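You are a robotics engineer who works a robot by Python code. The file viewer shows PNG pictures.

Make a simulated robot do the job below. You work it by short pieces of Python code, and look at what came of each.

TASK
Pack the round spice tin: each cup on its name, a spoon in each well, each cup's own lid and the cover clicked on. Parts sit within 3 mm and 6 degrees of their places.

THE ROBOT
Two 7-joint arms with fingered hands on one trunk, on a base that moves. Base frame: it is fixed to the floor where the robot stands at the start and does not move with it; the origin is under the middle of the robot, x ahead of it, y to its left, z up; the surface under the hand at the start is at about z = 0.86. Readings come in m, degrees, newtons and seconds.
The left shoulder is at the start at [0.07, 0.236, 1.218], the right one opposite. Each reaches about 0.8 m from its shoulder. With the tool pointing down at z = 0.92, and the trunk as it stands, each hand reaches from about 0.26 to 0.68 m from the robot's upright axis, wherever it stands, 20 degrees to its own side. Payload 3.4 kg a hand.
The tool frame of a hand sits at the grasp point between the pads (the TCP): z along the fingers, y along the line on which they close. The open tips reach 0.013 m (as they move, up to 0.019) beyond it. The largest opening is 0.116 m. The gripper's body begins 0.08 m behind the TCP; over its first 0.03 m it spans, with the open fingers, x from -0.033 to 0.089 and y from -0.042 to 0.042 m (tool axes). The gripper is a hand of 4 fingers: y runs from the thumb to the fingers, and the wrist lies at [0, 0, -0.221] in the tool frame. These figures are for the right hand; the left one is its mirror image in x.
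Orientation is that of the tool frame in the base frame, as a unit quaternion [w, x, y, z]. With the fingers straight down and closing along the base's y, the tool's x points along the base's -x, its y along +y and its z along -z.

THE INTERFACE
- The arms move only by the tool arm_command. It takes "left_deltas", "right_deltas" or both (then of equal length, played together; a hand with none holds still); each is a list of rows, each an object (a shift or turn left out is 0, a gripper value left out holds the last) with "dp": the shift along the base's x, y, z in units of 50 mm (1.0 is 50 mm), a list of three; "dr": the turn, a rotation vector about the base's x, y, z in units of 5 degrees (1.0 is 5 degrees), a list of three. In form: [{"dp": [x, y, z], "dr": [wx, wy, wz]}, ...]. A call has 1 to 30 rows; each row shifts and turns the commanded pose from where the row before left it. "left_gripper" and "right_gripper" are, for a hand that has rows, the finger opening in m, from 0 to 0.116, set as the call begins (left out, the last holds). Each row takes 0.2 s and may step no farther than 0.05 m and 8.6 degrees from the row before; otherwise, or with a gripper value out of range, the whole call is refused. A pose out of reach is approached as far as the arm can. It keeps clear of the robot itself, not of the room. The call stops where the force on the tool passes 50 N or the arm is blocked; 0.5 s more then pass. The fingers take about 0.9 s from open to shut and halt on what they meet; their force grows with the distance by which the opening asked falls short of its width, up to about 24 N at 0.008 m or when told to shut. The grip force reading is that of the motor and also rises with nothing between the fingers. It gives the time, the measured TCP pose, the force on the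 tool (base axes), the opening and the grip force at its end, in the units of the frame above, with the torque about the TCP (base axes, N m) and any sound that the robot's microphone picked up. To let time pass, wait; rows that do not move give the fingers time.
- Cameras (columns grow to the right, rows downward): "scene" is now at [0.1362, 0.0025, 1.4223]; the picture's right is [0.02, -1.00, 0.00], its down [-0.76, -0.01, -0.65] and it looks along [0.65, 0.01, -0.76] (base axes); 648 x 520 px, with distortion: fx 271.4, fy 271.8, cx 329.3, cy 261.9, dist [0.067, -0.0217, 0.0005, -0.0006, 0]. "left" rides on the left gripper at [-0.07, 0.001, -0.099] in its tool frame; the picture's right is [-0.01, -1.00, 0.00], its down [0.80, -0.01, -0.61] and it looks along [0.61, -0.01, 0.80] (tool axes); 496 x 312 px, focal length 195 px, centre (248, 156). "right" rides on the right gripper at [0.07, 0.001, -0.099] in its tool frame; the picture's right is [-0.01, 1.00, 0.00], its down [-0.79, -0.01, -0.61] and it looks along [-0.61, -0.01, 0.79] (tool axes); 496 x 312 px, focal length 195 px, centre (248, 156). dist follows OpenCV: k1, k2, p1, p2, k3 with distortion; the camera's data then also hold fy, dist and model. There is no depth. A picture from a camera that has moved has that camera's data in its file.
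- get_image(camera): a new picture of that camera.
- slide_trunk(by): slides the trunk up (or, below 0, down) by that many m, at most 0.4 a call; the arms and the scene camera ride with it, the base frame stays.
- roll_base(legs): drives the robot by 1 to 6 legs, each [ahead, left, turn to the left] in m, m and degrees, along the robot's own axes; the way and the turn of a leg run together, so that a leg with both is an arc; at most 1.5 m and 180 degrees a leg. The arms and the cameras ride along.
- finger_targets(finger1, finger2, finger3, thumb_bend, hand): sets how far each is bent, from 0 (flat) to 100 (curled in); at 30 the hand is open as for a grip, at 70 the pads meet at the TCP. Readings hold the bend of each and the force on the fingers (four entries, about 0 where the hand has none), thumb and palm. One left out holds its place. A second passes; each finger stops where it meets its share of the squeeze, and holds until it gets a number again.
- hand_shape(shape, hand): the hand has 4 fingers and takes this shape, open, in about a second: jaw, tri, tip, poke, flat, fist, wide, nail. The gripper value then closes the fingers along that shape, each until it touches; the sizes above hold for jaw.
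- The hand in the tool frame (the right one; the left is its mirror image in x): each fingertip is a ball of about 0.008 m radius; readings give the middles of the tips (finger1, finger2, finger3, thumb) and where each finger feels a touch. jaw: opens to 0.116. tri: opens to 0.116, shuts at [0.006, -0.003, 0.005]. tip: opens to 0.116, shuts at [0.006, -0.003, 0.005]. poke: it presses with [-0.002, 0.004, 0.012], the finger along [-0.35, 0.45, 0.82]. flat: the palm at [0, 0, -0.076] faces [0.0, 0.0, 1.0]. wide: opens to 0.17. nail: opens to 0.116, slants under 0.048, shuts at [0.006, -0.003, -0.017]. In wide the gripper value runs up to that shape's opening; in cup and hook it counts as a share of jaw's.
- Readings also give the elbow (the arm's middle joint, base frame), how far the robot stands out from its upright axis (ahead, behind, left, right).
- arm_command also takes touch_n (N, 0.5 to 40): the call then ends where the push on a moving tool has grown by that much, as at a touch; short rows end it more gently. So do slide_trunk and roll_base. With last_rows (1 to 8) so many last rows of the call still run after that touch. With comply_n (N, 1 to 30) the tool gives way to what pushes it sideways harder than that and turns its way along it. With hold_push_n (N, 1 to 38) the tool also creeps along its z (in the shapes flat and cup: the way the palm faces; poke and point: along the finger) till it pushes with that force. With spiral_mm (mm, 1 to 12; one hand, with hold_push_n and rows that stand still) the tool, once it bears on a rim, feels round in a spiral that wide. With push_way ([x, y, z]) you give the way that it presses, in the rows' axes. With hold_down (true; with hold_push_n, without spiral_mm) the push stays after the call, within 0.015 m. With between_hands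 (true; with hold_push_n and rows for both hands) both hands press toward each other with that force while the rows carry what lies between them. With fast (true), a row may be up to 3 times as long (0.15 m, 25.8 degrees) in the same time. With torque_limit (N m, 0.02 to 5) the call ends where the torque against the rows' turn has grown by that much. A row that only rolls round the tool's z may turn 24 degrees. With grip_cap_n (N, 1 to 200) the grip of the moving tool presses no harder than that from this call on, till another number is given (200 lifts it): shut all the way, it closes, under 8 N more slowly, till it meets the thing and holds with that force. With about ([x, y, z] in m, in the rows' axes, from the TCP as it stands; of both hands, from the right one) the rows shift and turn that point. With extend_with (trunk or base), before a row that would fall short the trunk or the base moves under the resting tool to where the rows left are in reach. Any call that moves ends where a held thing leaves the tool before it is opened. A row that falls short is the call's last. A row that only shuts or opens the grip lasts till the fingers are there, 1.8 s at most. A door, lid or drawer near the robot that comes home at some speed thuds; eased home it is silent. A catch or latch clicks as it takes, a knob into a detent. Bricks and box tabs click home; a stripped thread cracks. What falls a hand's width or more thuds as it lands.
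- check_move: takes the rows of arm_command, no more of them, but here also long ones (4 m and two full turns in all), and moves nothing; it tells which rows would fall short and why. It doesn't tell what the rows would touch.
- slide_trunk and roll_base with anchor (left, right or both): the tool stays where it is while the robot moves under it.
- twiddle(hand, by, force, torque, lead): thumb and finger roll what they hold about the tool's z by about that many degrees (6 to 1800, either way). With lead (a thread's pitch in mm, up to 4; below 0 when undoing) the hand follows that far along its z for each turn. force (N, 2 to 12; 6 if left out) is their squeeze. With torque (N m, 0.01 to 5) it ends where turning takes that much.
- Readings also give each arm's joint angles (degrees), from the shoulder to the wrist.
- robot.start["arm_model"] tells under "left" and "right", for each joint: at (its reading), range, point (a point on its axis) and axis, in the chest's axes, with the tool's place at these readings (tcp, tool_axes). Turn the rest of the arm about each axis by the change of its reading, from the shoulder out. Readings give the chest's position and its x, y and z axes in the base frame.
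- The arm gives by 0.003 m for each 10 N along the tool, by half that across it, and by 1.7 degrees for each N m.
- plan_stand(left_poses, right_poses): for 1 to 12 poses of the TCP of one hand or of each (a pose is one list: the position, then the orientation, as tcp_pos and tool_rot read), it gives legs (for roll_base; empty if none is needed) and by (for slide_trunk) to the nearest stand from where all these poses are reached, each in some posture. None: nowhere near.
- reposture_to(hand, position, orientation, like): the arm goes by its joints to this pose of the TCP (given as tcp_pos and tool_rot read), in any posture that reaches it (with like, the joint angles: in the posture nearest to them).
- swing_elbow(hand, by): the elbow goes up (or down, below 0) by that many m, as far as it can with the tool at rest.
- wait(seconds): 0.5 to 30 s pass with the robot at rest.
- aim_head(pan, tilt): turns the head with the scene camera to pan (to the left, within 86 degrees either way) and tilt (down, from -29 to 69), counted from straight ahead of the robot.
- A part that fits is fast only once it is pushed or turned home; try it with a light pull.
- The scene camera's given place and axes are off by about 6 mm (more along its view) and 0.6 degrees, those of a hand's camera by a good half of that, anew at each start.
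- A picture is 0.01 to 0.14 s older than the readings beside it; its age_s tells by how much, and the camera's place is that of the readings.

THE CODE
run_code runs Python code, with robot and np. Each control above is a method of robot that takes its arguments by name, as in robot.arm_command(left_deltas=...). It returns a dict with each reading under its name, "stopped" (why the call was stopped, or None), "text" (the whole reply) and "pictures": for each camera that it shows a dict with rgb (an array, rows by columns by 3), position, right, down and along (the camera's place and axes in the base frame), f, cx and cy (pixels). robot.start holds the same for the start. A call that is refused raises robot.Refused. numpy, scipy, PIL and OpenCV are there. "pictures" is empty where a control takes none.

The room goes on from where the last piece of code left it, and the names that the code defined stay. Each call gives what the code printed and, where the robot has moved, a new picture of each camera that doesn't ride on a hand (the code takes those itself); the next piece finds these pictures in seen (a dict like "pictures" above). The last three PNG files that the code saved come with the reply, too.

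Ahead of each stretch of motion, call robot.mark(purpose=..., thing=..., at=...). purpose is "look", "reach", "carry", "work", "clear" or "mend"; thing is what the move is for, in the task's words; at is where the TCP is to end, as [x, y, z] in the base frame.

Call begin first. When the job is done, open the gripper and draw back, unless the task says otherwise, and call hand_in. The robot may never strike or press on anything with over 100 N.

Request:
begin()

```text
The code runs in /workdir/runs/start0.
time_s: 0.0
left_tcp_pos: [0.4741, 0.3289, 1.1625]
left_tool_rot: [-0.001, 0.0, 1.0, -0.001]
left_wrist_force: [0.5, 0.0, -0.9]
left_moment: [0.0, -0.01, -0.03]
left_opening: 0.1161
left_finger_force: 0.1
left_shape: jaw
left_bend: [30.0, 30.0, 30.0, 30.0]
left_finger forces: [0.0, 0.0, 0.0, 0.1, 0.0, 0.2]
left_fingertips: [[-0.0187, 0.0663, 0.0044], [0.0193, 0.0661, 0.0051], [0.0188, -0.0665, 0.0047], [-0.0189, -0.0671, 0.0058]]
left_joint angles: [99.3, 59.8, -72.4, 92.0, -83.9, 115.3, -55.7]
left_elbow: [0.228, 0.4614, 1.2519]
right_tcp_pos: [0.5568, -0.1186, 1.1284]
right_tool_rot: [-0.001, 0.0, 1.0, 0.0]
right_wrist_force: [-0.1, 0.1, 0.2]
right_moment: [0.0, 0.03, -0.07]
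right_opening: 0.116
right_finger_force: 0.1
right_shape: jaw
right_bend: [30.0, 30.0, 30.0, 30.0]
right_finger forces: [0.0, 0.0, 0.0, 0.0, 0.0, 0.1]
right_fingertips: [[0.0195, 0.0659, 0.0051], [-0.0185, 0.0657, 0.0049], [-0.0184, -0.0666, 0.0054], [0.0189, -0.0654, 0.0047]]
right_joint angles: [93.4, 19.7, -69.4, 66.3, -96.1, 111.1, 136.1]
right_elbow: [0.3339, -0.3026, 1.245]
trunk travel left (down, up): [-0.725, 0.215]
robot x, y, heading: [-0.0051, 0.0015, -0.0]
stands out: [0.607, 0.263, 0.529, 0.377]
chest position: [0.0039, 0.0003, 1.2196]
chest axes: [[1.0, 0.0, -0.0032], [0.0, 1.0, -0.0008], [0.0032, 0.0008, 1.0]]
head pan, tilt: [1.0, 49.1]
at 0 s; pictures: scene
```

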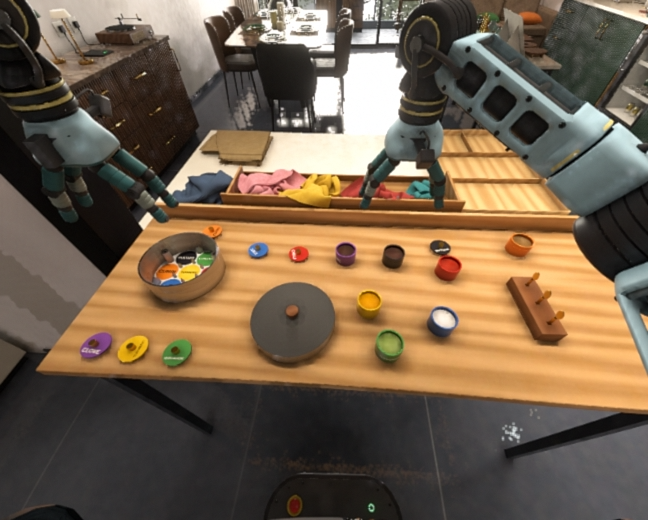

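```python
import cv2, json
from PIL import Image
print(robot.start.keys())
print({k:(v if k!='rgb' else v.shape) for k,v in robot.start['pictures']['scene'].items()})
print(robot.start['arm_model'])
def save(img,name,scale=1,crop=None):
    if crop: img=img[crop[1]:crop[3],crop[0]:crop[2]]
    img=cv2.resize(img,None,fx=scale,fy=scale,interpolation=cv2.INTER_CUBIC)
    Image.fromarray(img).save(name)
S0=robot.get_image(camera='scene')['pictures']['scene']
L0=robot.get_image(camera='left')['pictures']['left']
R0=robot.get_image(camera='right')['pictures']['right']
save(S0['rgb'],'a.png',3,(30,200,620,420))
save(L0['rgb'],'b.png',3)
save(R0['rgb'],'c.png',3)
print({k:(v if k!='rgb' else v.shape) for k,v in L0.items()})
print({k:(v if k!='rgb' else v.shape) for k,v in R0.items()})
```

```text
dict_keys(['stopped', 'text', 'time_s', 'left_tcp_pos', 'left_tool_rot', 'left_wrist_force', 'left_moment', 'left_opening', 'left_finger_force', 'left_shape', 'left_bend', 'left_finger forces', 'left_fingertips', 'left_joint angles', 'left_elbow', 'right_tcp_pos', 'right_tool_rot', 'right_wrist_force', 'right_moment', 'right_opening', 'right_finger_force', 'right_shape', 'right_bend', 'right_finger forces', 'right_fingertips', 'right_joint angles', 'right_elbow', 'trunk travel left (down, up)', 'robot x, y, heading', 'stands out', 'chest position', 'chest axes', 'head pan, tilt', 'pictures', 'arm_model'])
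{'position': array([0.1362, 0.0025, 1.4223]), 'right': array([ 1.680e-02, -9.999e-01,  8.000e-04]), 'down': array([-0.7581, -0.0132, -0.652 ]), 'along': array([ 0.6519,  0.0103, -0.7582]), 'f': 271.4, 'cx': 329.3, 'cy': 261.9, 'fy': 271.8, 'dist': array([ 0.067 , -0.0217,  0.0005, -0.0006,  0.    ]), 'model': 'radial', 'age_s': 0.026, 'rgb': (520, 648, 3)}
{'left': {'at': [99.29, 59.8, -72.4, 92.01, -83.93, 115.25, -55.66], 'range': [[-66.0, 170.0], [-23.0, 147.0], [-147.0, 147.0], [2.0, 144.0], [-164.0, 164.0], [-115.0, 115.0], [-172.0, 172.0]], 'point': [[0.0661, 0.1682, 0.0004], [0.0661, 0.2351, 0.0005], [0.1068, 0.306, 0.0074], [0.2237, 0.4577, 0.0358], [0.311, 0.4324, 0.0804], [0.4647, 0.3272, 0.1692], [0.465, 0.3272, 0.1142]], 'axis': [[0.0, -1.0, -0.0008], [-0.1646, -0.0008, 0.9864], [-0.4961, -0.8642, -0.0835], [0.4147, -0.1513, -0.8973], [-0.7449, 0.5099, -0.4302], [0.5636, 0.8261, 0.0032], [-0.0052, -0.0004, 1.0]], 'slides': [False, False, False, False, False, False, False], 'tcp': [0.4659, 0.3273, -0.0522], 'tool_axes': [[-1.0, -0.0006, -0.0052], [-0.0006, 1.0, 0.0004], [0.0052, 0.0004, -1.0]]}, 'right': {'at': [93.38, 19.7, -69.36, 66.33, -96.12, 111.12, 136.07], 'range': [[-66.0, 170.0], [-23.0, 147.0], [-147.0, 147.0], [2.0, 144.0], [-164.0, 164.0], [-115.0, 115.0], [-172.0, 172.0]], 'point': [[0.0661, -0.1702, 0.0002], [0.0661, -0.2371, 0.0001], [0.1432, -0.2648, 0.0049], [0.3315, -0.3041, 0.0267], [0.4155, -0.2579, 0.0593], [0.5487, -0.1194, 0.1345], [0.549, -0.1194, 0.0795]], 'axis': [[0.0, -1.0, -0.0008], [0.0622, 0.0008, -0.9981], [0.9396, -0.3372, 0.0583], [-0.1768, -0.3327, 0.9263], [0.6456, 0.6712, 0.3643], [-0.7198, 0.6942, -0.0032], [0.0052, 0.0009, -1.0]], 'slides': [False, False, False, False, False, False, False], 'tcp': [0.5499, -0.1192, -0.0869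], 'tool_axes': [[-1.0, 0.0005, -0.0052], [0.0005, 1.0, 0.0009], [0.0052, 0.0009, -1.0]]}}
{'position': array([0.5425, 0.33  , 1.2608]), 'right': array([ 0.0093, -1.    ,  0.001 ]), 'down': array([-0.7942, -0.0068,  0.6076]), 'along': array([-0.6076, -0.0065, -0.7942]), 'f': 194.6, 'cx': 248.0, 'cy': 156.0, 'age_s': 0.04, 'rgb': (312, 496, 3)}
{'position': array([ 0.4875, -0.1161,  1.2277]), 'right': array([ 9.2e-03,  1.0e+00, -5.0e-04]), 'down': array([ 0.7951, -0.007 ,  0.6064]), 'along': array([ 0.6064, -0.006 , -0.7951]), 'f': 194.6, 'cx': 248.0, 'cy': 156.0, 'age_s': 0.032, 'rgb': (312, 496, 3)}
at 0 s; pictures: a.png, b.png, c.png
```

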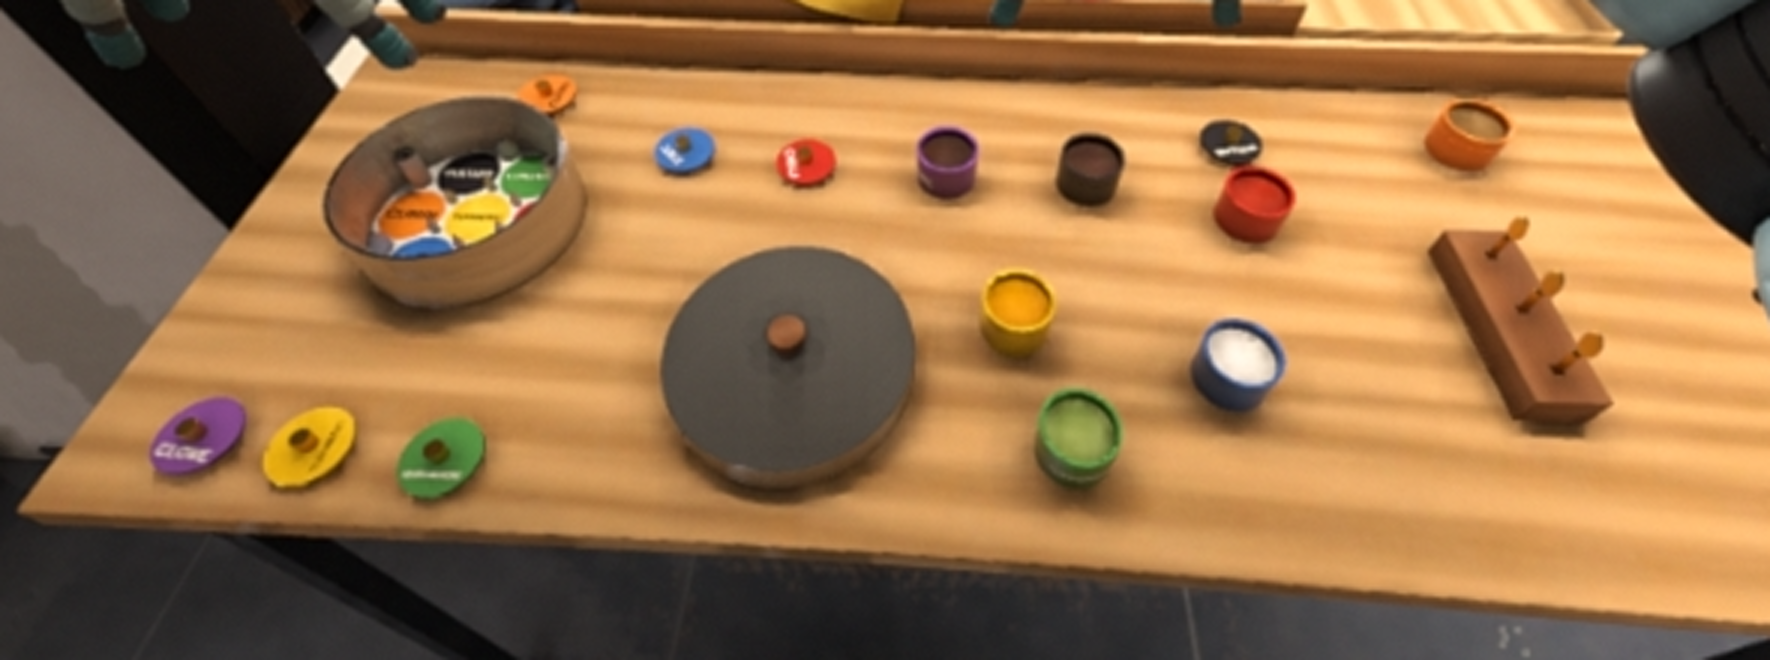

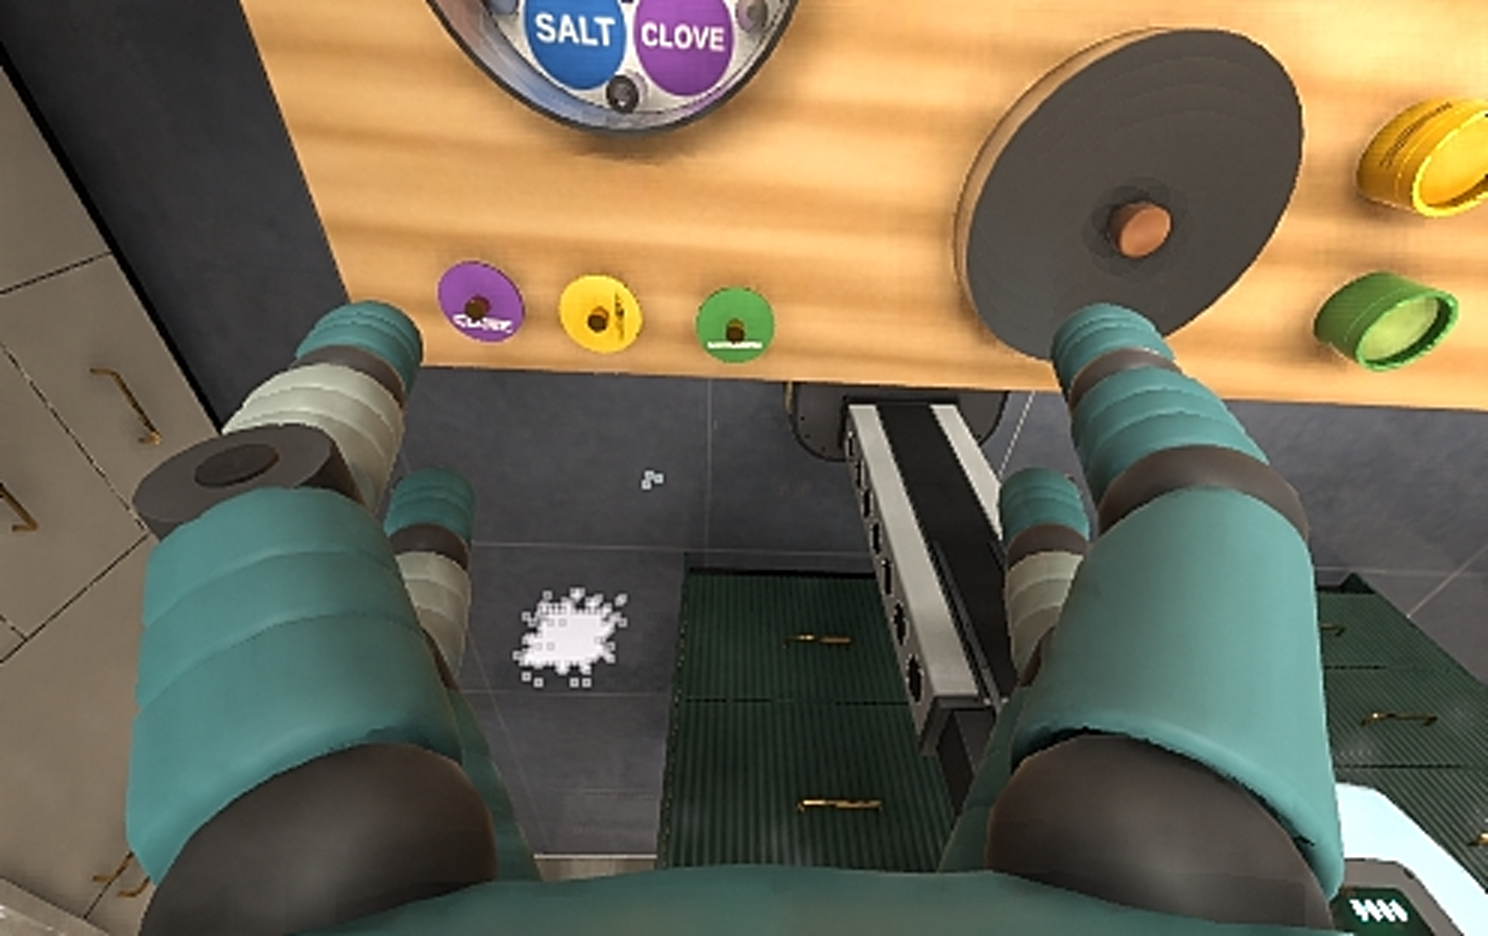

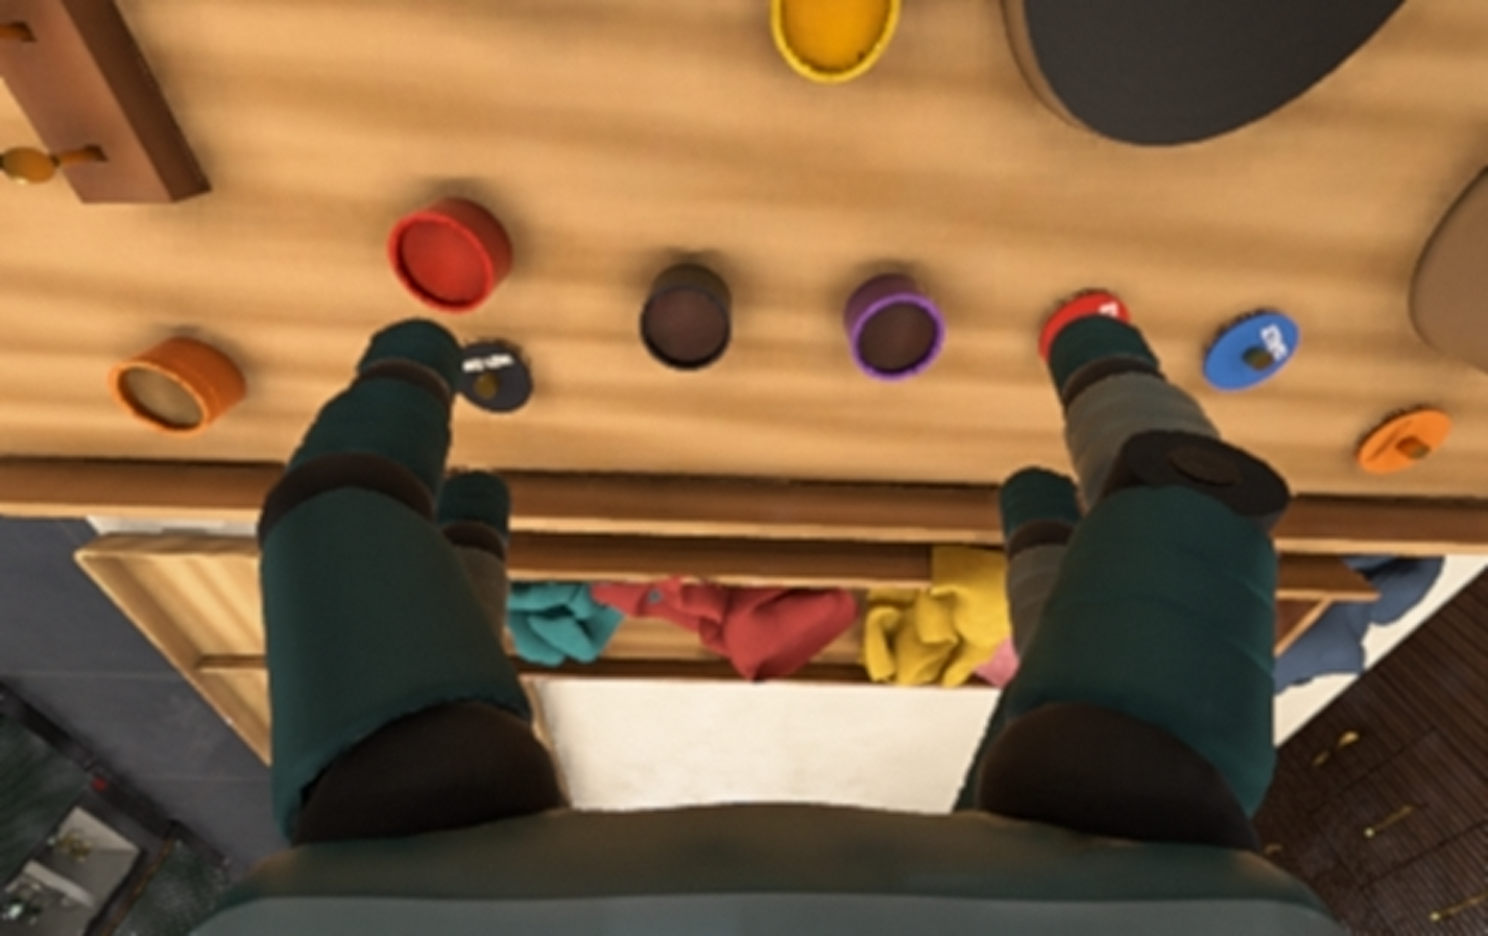

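```python
from scipy.spatial.transform import Rotation as Rot
from scipy.optimize import least_squares
np.set_printoptions(precision=4,suppress=True,linewidth=160)
def KD(P):
    K=np.array([[P['f'],0,P['cx']],[0,P.get('fy',P['f']),P['cy']],[0,0,1.]])
    D=np.array(P.get('dist',np.zeros(5)),float)
    return K,D
def CR(P):
    M=np.array([P['right'],P['down'],P['along']],float)
    u,s,vt=np.linalg.svd(M); return u@vt
def ray(P,uv):
    K,D=KD(P)
    n=cv2.undistortPoints(np.array(uv,float).reshape(-1,1,2),K,D).reshape(-1,2)
    d=np.c_[n,np.ones(len(n))]@CR(P)
    return d/np.linalg.norm(d,axis=1)[:,None]
def onz(P,uv,z):
    d=ray(P,uv); o=np.array(P['position'])
    return (o+d*((z-o[2])/d[:,2])[:,None]).squeeze()
def proj(P,X):
    X=np.array(X,float).reshape(-1,3)
    c=(X-np.array(P['position']))@CR(P).T
    K,D=KD(P)
    x=c[:,0]/c[:,2]; y=c[:,1]/c[:,2]; r2=x*x+y*y
    k=1+D[0]*r2+D[1]*r2*r2+D[4]*r2**3
    xd=x*k+2*D[2]*x*y+D[3]*(r2+2*x*x); yd=y*k+D[2]*(r2+2*y*y)+2*D[3]*x*y
    out=np.c_[K[0,0]*xd+K[0,2],K[1,1]*yd+K[1,2]]
    out[c[:,2]<=0]=-1e4
    return out
def tri(obs):
    A=np.zeros((3,3));b=np.zeros(3);L=[]
    for P,uv in obs:
        d=ray(P,uv)[0];o=np.array(P['position']);M=np.eye(3)-np.outer(d,d);A+=M;b+=M@o;L.append((M,o))
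    X=np.linalg.solve(A,b)
    return X,[round(float(np.linalg.norm(M@(X-o))),4) for M,o in L]
def ortho(P,z,xr,yr,res=0.0005,grid=0.02,img=None):
    # up = +x, left = +y
    xs=np.arange(xr[1],xr[0],-res); ys=np.arange(yr[1],yr[0],-res)
    XX,YY=np.meshgrid(xs,ys,indexing='ij')
    uv=proj(P,np.c_[XX.ravel(),YY.ravel(),np.full(XX.size,z)]).reshape(XX.shape+(2,)).astype(np.float32)
    o=cv2.remap(P['rgb'] if img is None else img,uv[...,0],uv[...,1],cv2.INTER_CUBIC)
    if grid:
        for gx in np.arange(np.ceil(xr[0]/grid)*grid,xr[1],grid):
            r=int(round((xr[1]-gx)/res))
            cv2.putText(o,'%.2f'%gx,(0,r-2),0,0.4,(255,255,255),1)
            for gy in np.arange(np.ceil(yr[0]/grid)*grid,yr[1],grid):
                c=int(round((yr[1]-gy)/res)); cv2.drawMarker(o,(c,r),(0,255,255),cv2.MARKER_CROSS,5,1)
        for gy in np.arange(np.ceil(yr[0]/grid)*grid,yr[1],grid):
            c=int(round((yr[1]-gy)/res)); cv2.putText(o,'%.2f'%gy,(c-14,12),0,0.4,(255,255,255),1)
    return o
def s3(u,v,crop=(30,200),sc=3): return ((u+0.5)/sc-0.5+crop[0],(v+0.5)/sc-0.5+crop[1])
def h3(u,v): return s3(u,v,(0,0))
print('green knob',tri([(S0,s3(435,449)),(L0,h3(735,331))]))
print('yellow knob',tri([(S0,s3(301,439)),(L0,h3(597,320))]))
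print('purple knob',tri([(S0,s3(188,428)),(L0,h3(477,309))]))
print('cover knob',tri([(S0,s3(786,332)),(L0,h3(1144,229))]))
print('green cup',tri([(S0,s3(1080,428)),(L0,h3(1404,329))]))
print('red cup',tri([(S0,s3(1258,192)),(R0,h3(443,262))]))
print('black cup',tri([(S0,s3(1092,156)),(R0,h3(686,326))]))
print('purple cup',tri([(S0,s3(948,149)),(R0,h3(895,336))]))
print('orange cup',tri([(S0,s3(1474,122)),(R0,h3(160,395))]))
print('blue knob',tri([(S0,s3(682,143)),(R0,h3(1260,358))]))
print('black knob',tri([(S0,s3(1235,132)),(R0,h3(485,386))]))
print('rack corner',tri([(S0,s3(1445,232)),(R0,h3(172,202))]))
print('spoon',tri([(S0,s3(1520,229)),(R0,h3(25,165))]))
Image.fromarray(ortho(S0,0.86,(0.25,0.8),(-0.65,0.6),0.0007,0.05)).save('a.png')
save(S0['rgb'],'b.png',10,(130,220,235,310))
save(S0['rgb'],'c.png',10,(495,260,580,350))
```

```text
green knob (array([0.3683, 0.3316, 0.8655]), [0.0044, 0.0044])
yellow knob (array([0.3762, 0.4284, 0.8643]), [0.0061, 0.0061])
purple knob (array([0.3845, 0.5098, 0.8653]), [0.0071, 0.0071])
cover knob (array([0.4464, 0.0902, 0.8963]), [0.0003, 0.0003])
green cup (array([ 0.3807, -0.1186,  0.8884]), [0.001, 0.001])
red cup (array([ 0.5956, -0.2944,  0.8866]), [0.0022, 0.0022])
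black cup (array([ 0.6319, -0.1569,  0.8927]), [0.0037, 0.0037])
purple cup (array([ 0.6359, -0.0302,  0.8974]), [0.004, 0.004])
orange cup (array([ 0.6805, -0.5077,  0.8892]), [0.0002, 0.0002])
blue knob (array([0.6597, 0.2137, 0.8789]), [0.0056, 0.0056])
black knob (array([ 0.6903, -0.3054,  0.8632]), [0.0027, 0.0027])
rack corner (array([ 0.5647, -0.4416,  0.8749]), [0.0012, 0.0012])
spoon (array([ 0.5391, -0.4676,  0.913 ]), [0.0009, 0.0009])
at 0 s; pictures: a.png, b.png, c.png
```

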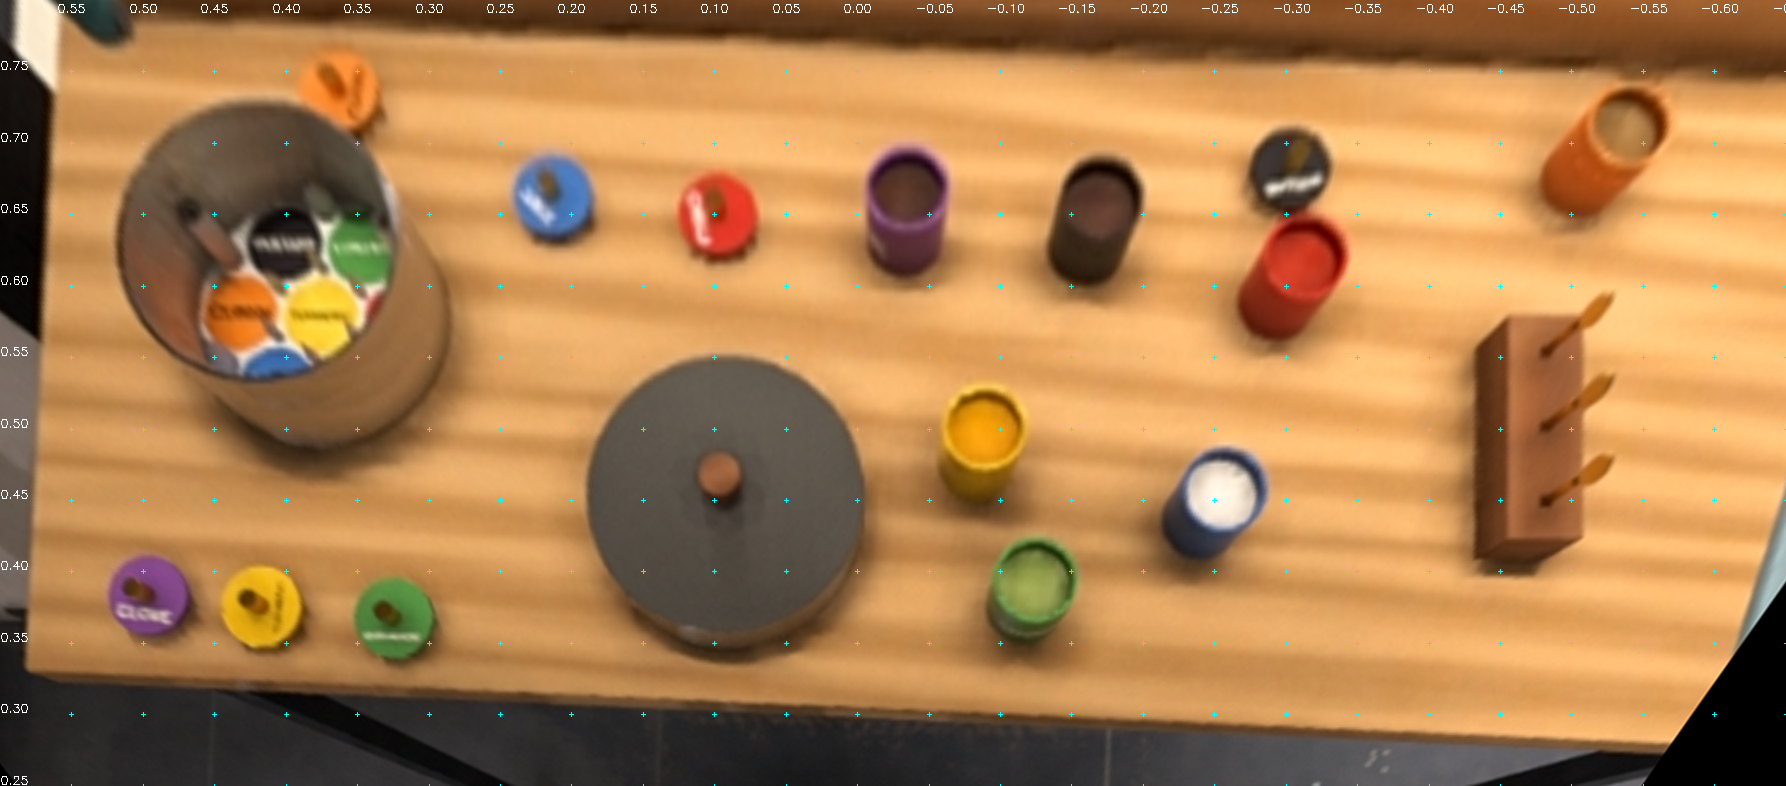

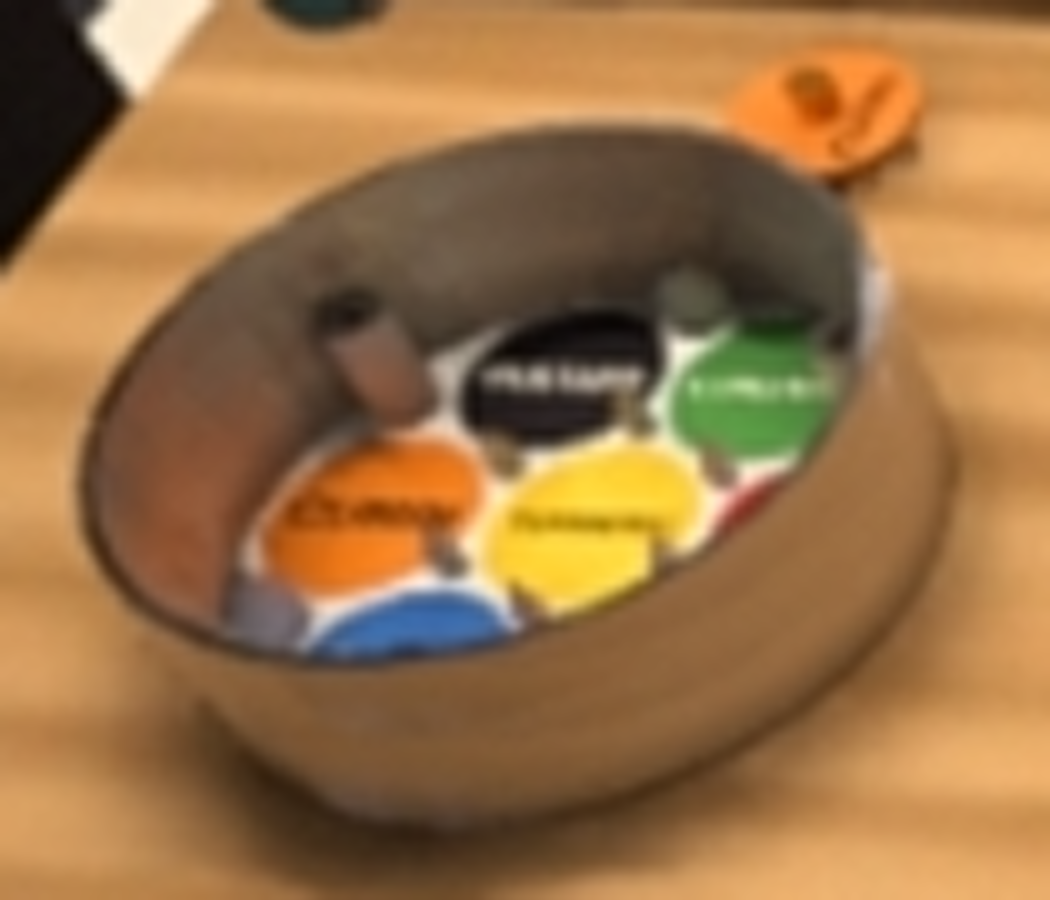

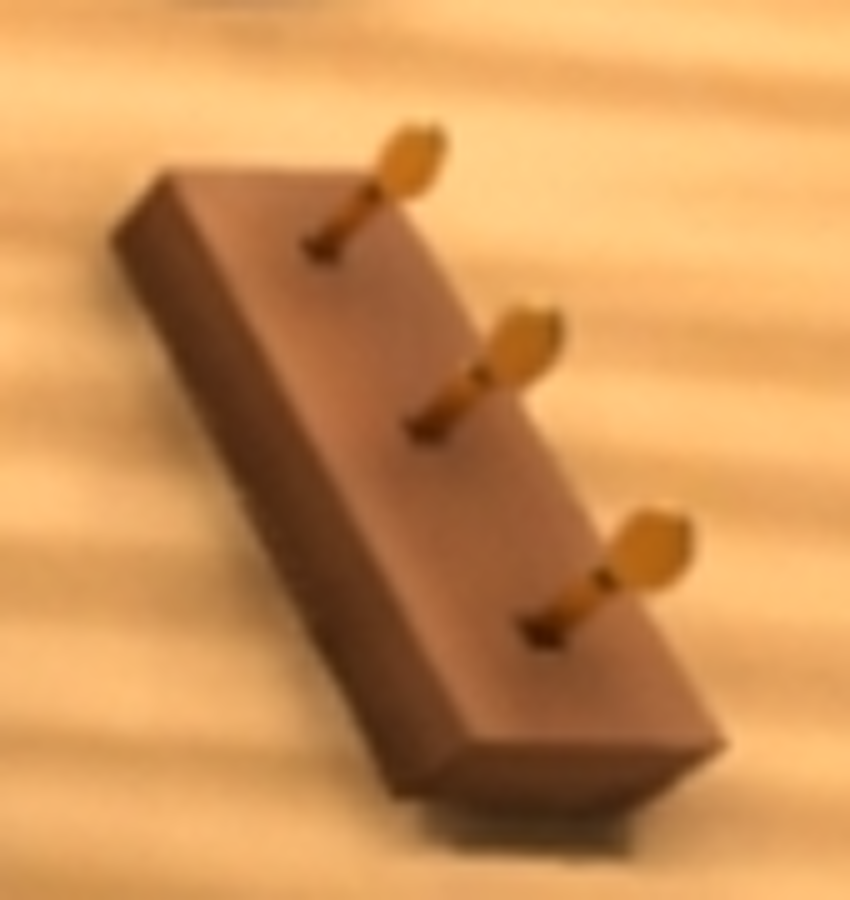

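```python
def avg(cam,n=6):
    Ps=[robot.get_image(camera=cam)['pictures'][cam] for _ in range(n)]
    P=dict(Ps[-1]); P['rgb']=np.mean([p['rgb'].astype(float) for p in Ps],0).round().astype(np.uint8)
    return P,np.std([p['rgb'].astype(float) for p in Ps],0).mean()
L0,s=avg('left',3);print(s)
save(L0['rgb'],'a.png',10,(135,0,275,50))
save(L0['rgb'],'b.png',10,(135,80,275,130))
save(L0['rgb'],'c.png',7,(310,0,496,135))
```

```text
1.3953493156895485
at 0 s; pictures: a.png, b.png, c.png
```

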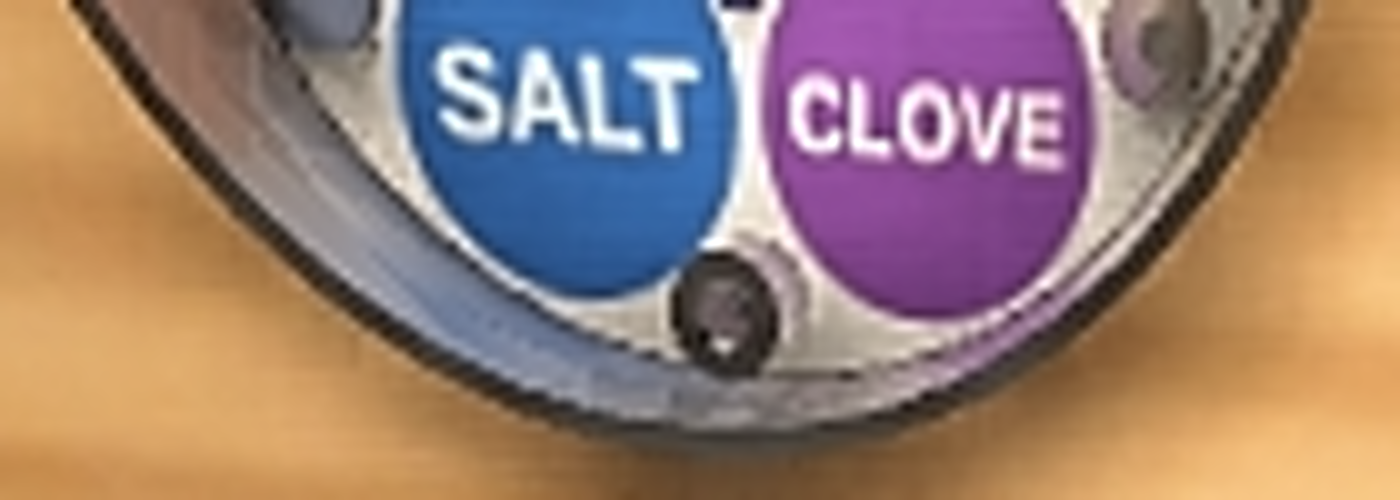

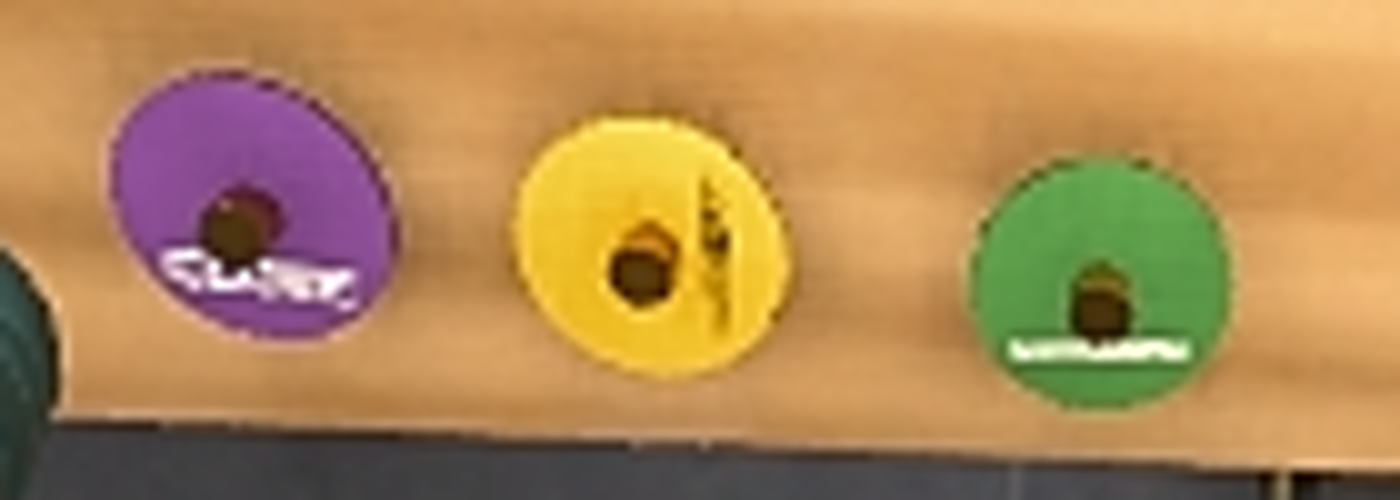

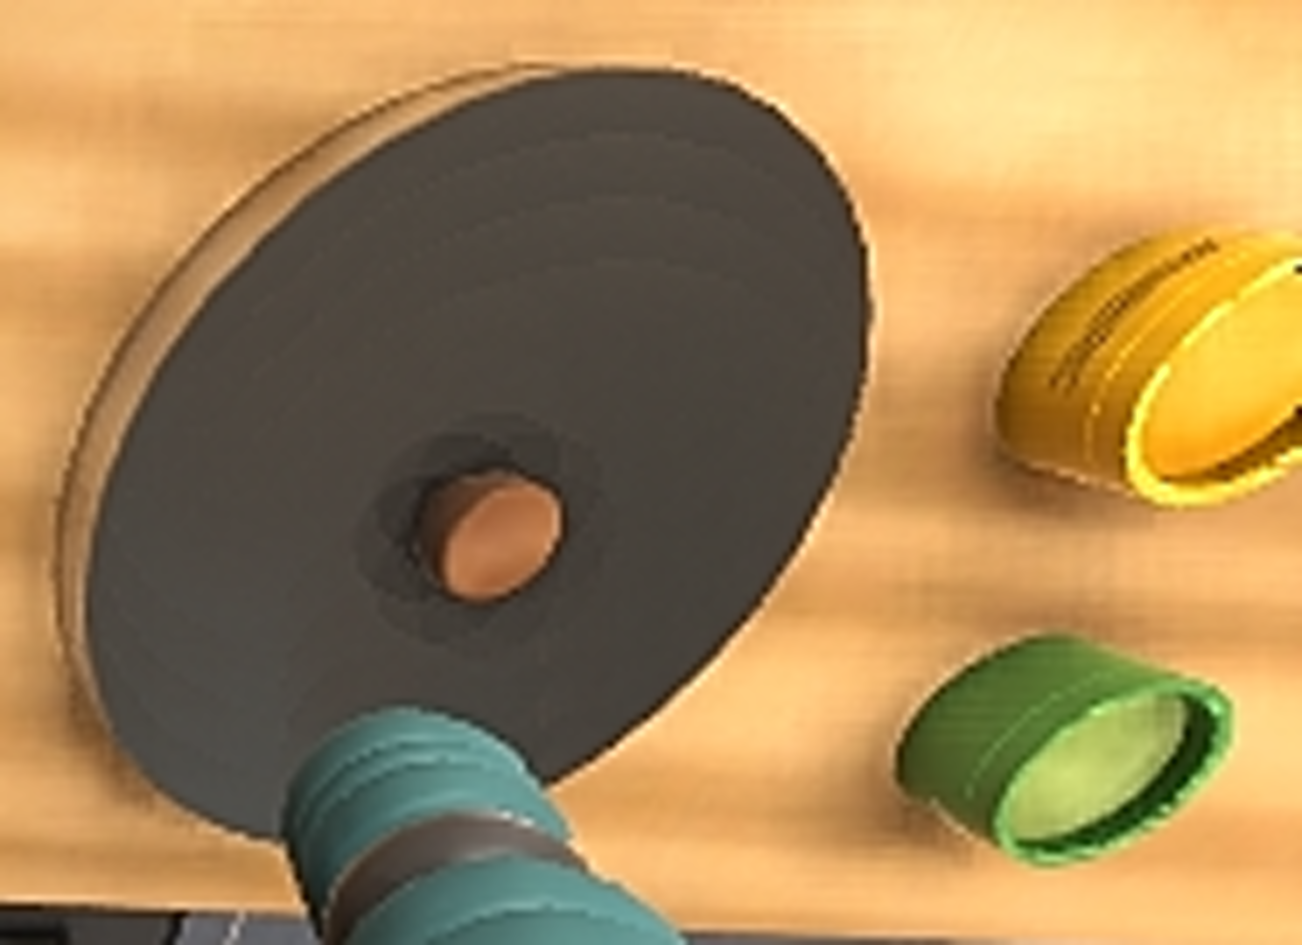

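```python
from scipy.ndimage import map_coordinates, gaussian_filter
S0,_=avg('scene',8); R0,_=avg('right',6)
def circ(c,r,a0=0,a1=360,n=72):
    t=np.radians(np.linspace(a0,a1,n))
    return np.c_[c[0]+r*np.cos(t),c[1]+r*np.sin(t),np.full(n,c[2])]
def overlay(P,curves,crop=None,sc=4,pts=(),name=None):
    img=P['rgb']
    if crop is None: crop=(0,0,img.shape[1],img.shape[0])
    o=cv2.resize(img[crop[1]:crop[3],crop[0]:crop[2]],None,fx=sc,fy=sc,interpolation=cv2.INTER_CUBIC)
    for cu in curves:
        uv=(proj(P,cu)-crop[:2]+0.5)*sc-0.5
        for p in uv:
            if abs(p).max()<5000: cv2.circle(o,(int(round(p[0])),int(round(p[1]))),1,(0,255,255),-1)
    for X in pts:
        p=((proj(P,X)-crop[:2]+0.5)*sc-0.5)[0]
        cv2.drawMarker(o,(int(round(p[0])),int(round(p[1]))),(255,0,255),cv2.MARKER_CROSS,9,1)
    if name: Image.fromarray(o).save(name)
    return o
def fitc(P,uv,z):
    X=onz(P,uv,z)[:,:2]
    A=np.c_[2*X,np.ones(len(X))]; s=np.linalg.lstsq(A,(X**2).sum(1),rcond=None)[0]
    r=np.sqrt(s[2]+s[0]**2+s[1]**2)
    return s[:2],r,np.std(np.linalg.norm(X-s[:2],axis=1))
cv=lambda L,crop,sc:[s3(u,v,crop,sc) for u,v in L]
rim=cv([(82,480),(110,385),(200,280),(330,192),(470,143),(620,125),(760,148),(850,210),(875,300),(850,400),(770,500),(650,585),(500,645),(350,668),(200,650),(110,585)],(130,220),10)
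bot=cv([(210,710),(290,785),(400,822),(520,820),(650,785),(780,715),(890,615),(950,510),(955,440)],(130,220),10)
for z in (0.90,0.91,0.92,0.93): print(z,fitc(S0,rim,z))
for z in (0.85,0.86): print(z,fitc(S0,bot,z))
rimL=cv([(68,0),(160,130),(280,255),(420,355),(580,430),(750,458),(900,438),(1050,360),(1180,235),(1270,90),(1312,0)],(135,0),10)
for z in (0.90,0.91,0.92,0.93): print('L',z,fitc(L0,rimL,z))
salt=cv([(398,30),(410,140),(460,225),(530,282),(600,298),(680,265),(730,180),(738,100),(718,10)],(135,0),10)
clove=cv([(785,10),(762,100),(780,200),(850,290),(940,321),(1030,290),(1085,210),(1100,120),(1075,10)],(135,0),10)
for z in (0.85,0.86): print(z,fitc(L0,salt,z),fitc(L0,clove,z))
fl=cv([(270,0),(330,100),(420,220),(540,320),(660,365),(800,375),(950,348),(1080,270),(1190,140),(1270,10)],(135,0),10)
for z in (0.85,0.86): print('floor',z,fitc(L0,fl,z))
save(S0['rgb'],'a.png',10,(345,275,470,375))
save(R0['rgb'],'b.png',8,(120,55,330,140))
save(S0['rgb'],'c.png',10,(240,272,345,372))
```

```text
0.9 (array([0.5959, 0.3904]), np.float64(0.0914028815530068), np.float64(0.0007684155816301386))
0.91 (array([0.5871, 0.383 ]), np.float64(0.08965287424776504), np.float64(0.0007537034318765377))
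0.92 (array([0.5783, 0.3755]), np.float64(0.08790286694251483), np.float64(0.0007389912821229597))
0.93 (array([0.5695, 0.3681]), np.float64(0.08615285963727465), np.float64(0.0007242791323693475))
0.85 (array([0.5874, 0.3837]), np.float64(0.09283173784725918), np.float64(0.0005520541528461255))
0.86 (array([0.5795, 0.377 ]), np.float64(0.09120965610958182), np.float64(0.0005424079156829985))
L 0.9 (array([0.5911, 0.3939]), np.float64(0.09844972737995575), np.float64(0.0004441779725727506))
L 0.91 (array([0.5897, 0.3922]), np.float64(0.09572107639936137), np.float64(0.000431867053155538))
L 0.92 (array([0.5884, 0.3904]), np.float64(0.09299242541876197), np.float64(0.0004195561337383312))
L 0.93 (array([0.5871, 0.3886]), np.float64(0.09026377443816237), np.float64(0.00040724521432113905))
0.85 (array([0.5389, 0.4249]), np.float64(0.028499802326946492), np.float64(0.0002453006128216057)) (array([0.5356, 0.3638]), np.float64(0.028480014061059006), np.float64(0.00031963699665507736))
0.86 (array([0.539 , 0.4226]), np.float64(0.027806038881794882), np.float64(0.00023932932234397273)) (array([0.5358, 0.363 ]), np.float64(0.027786732316632434), np.float64(0.00031185615447750057))
floor 0.85 (array([0.5872, 0.3912]), np.float64(0.0896179850803179), np.float64(0.0011639964115949376))
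floor 0.86 (array([0.5861, 0.3897]), np.float64(0.0874364372448714), np.float64(0.0011356615427635067))
at 0 s; pictures: a.png, b.png, c.png
```

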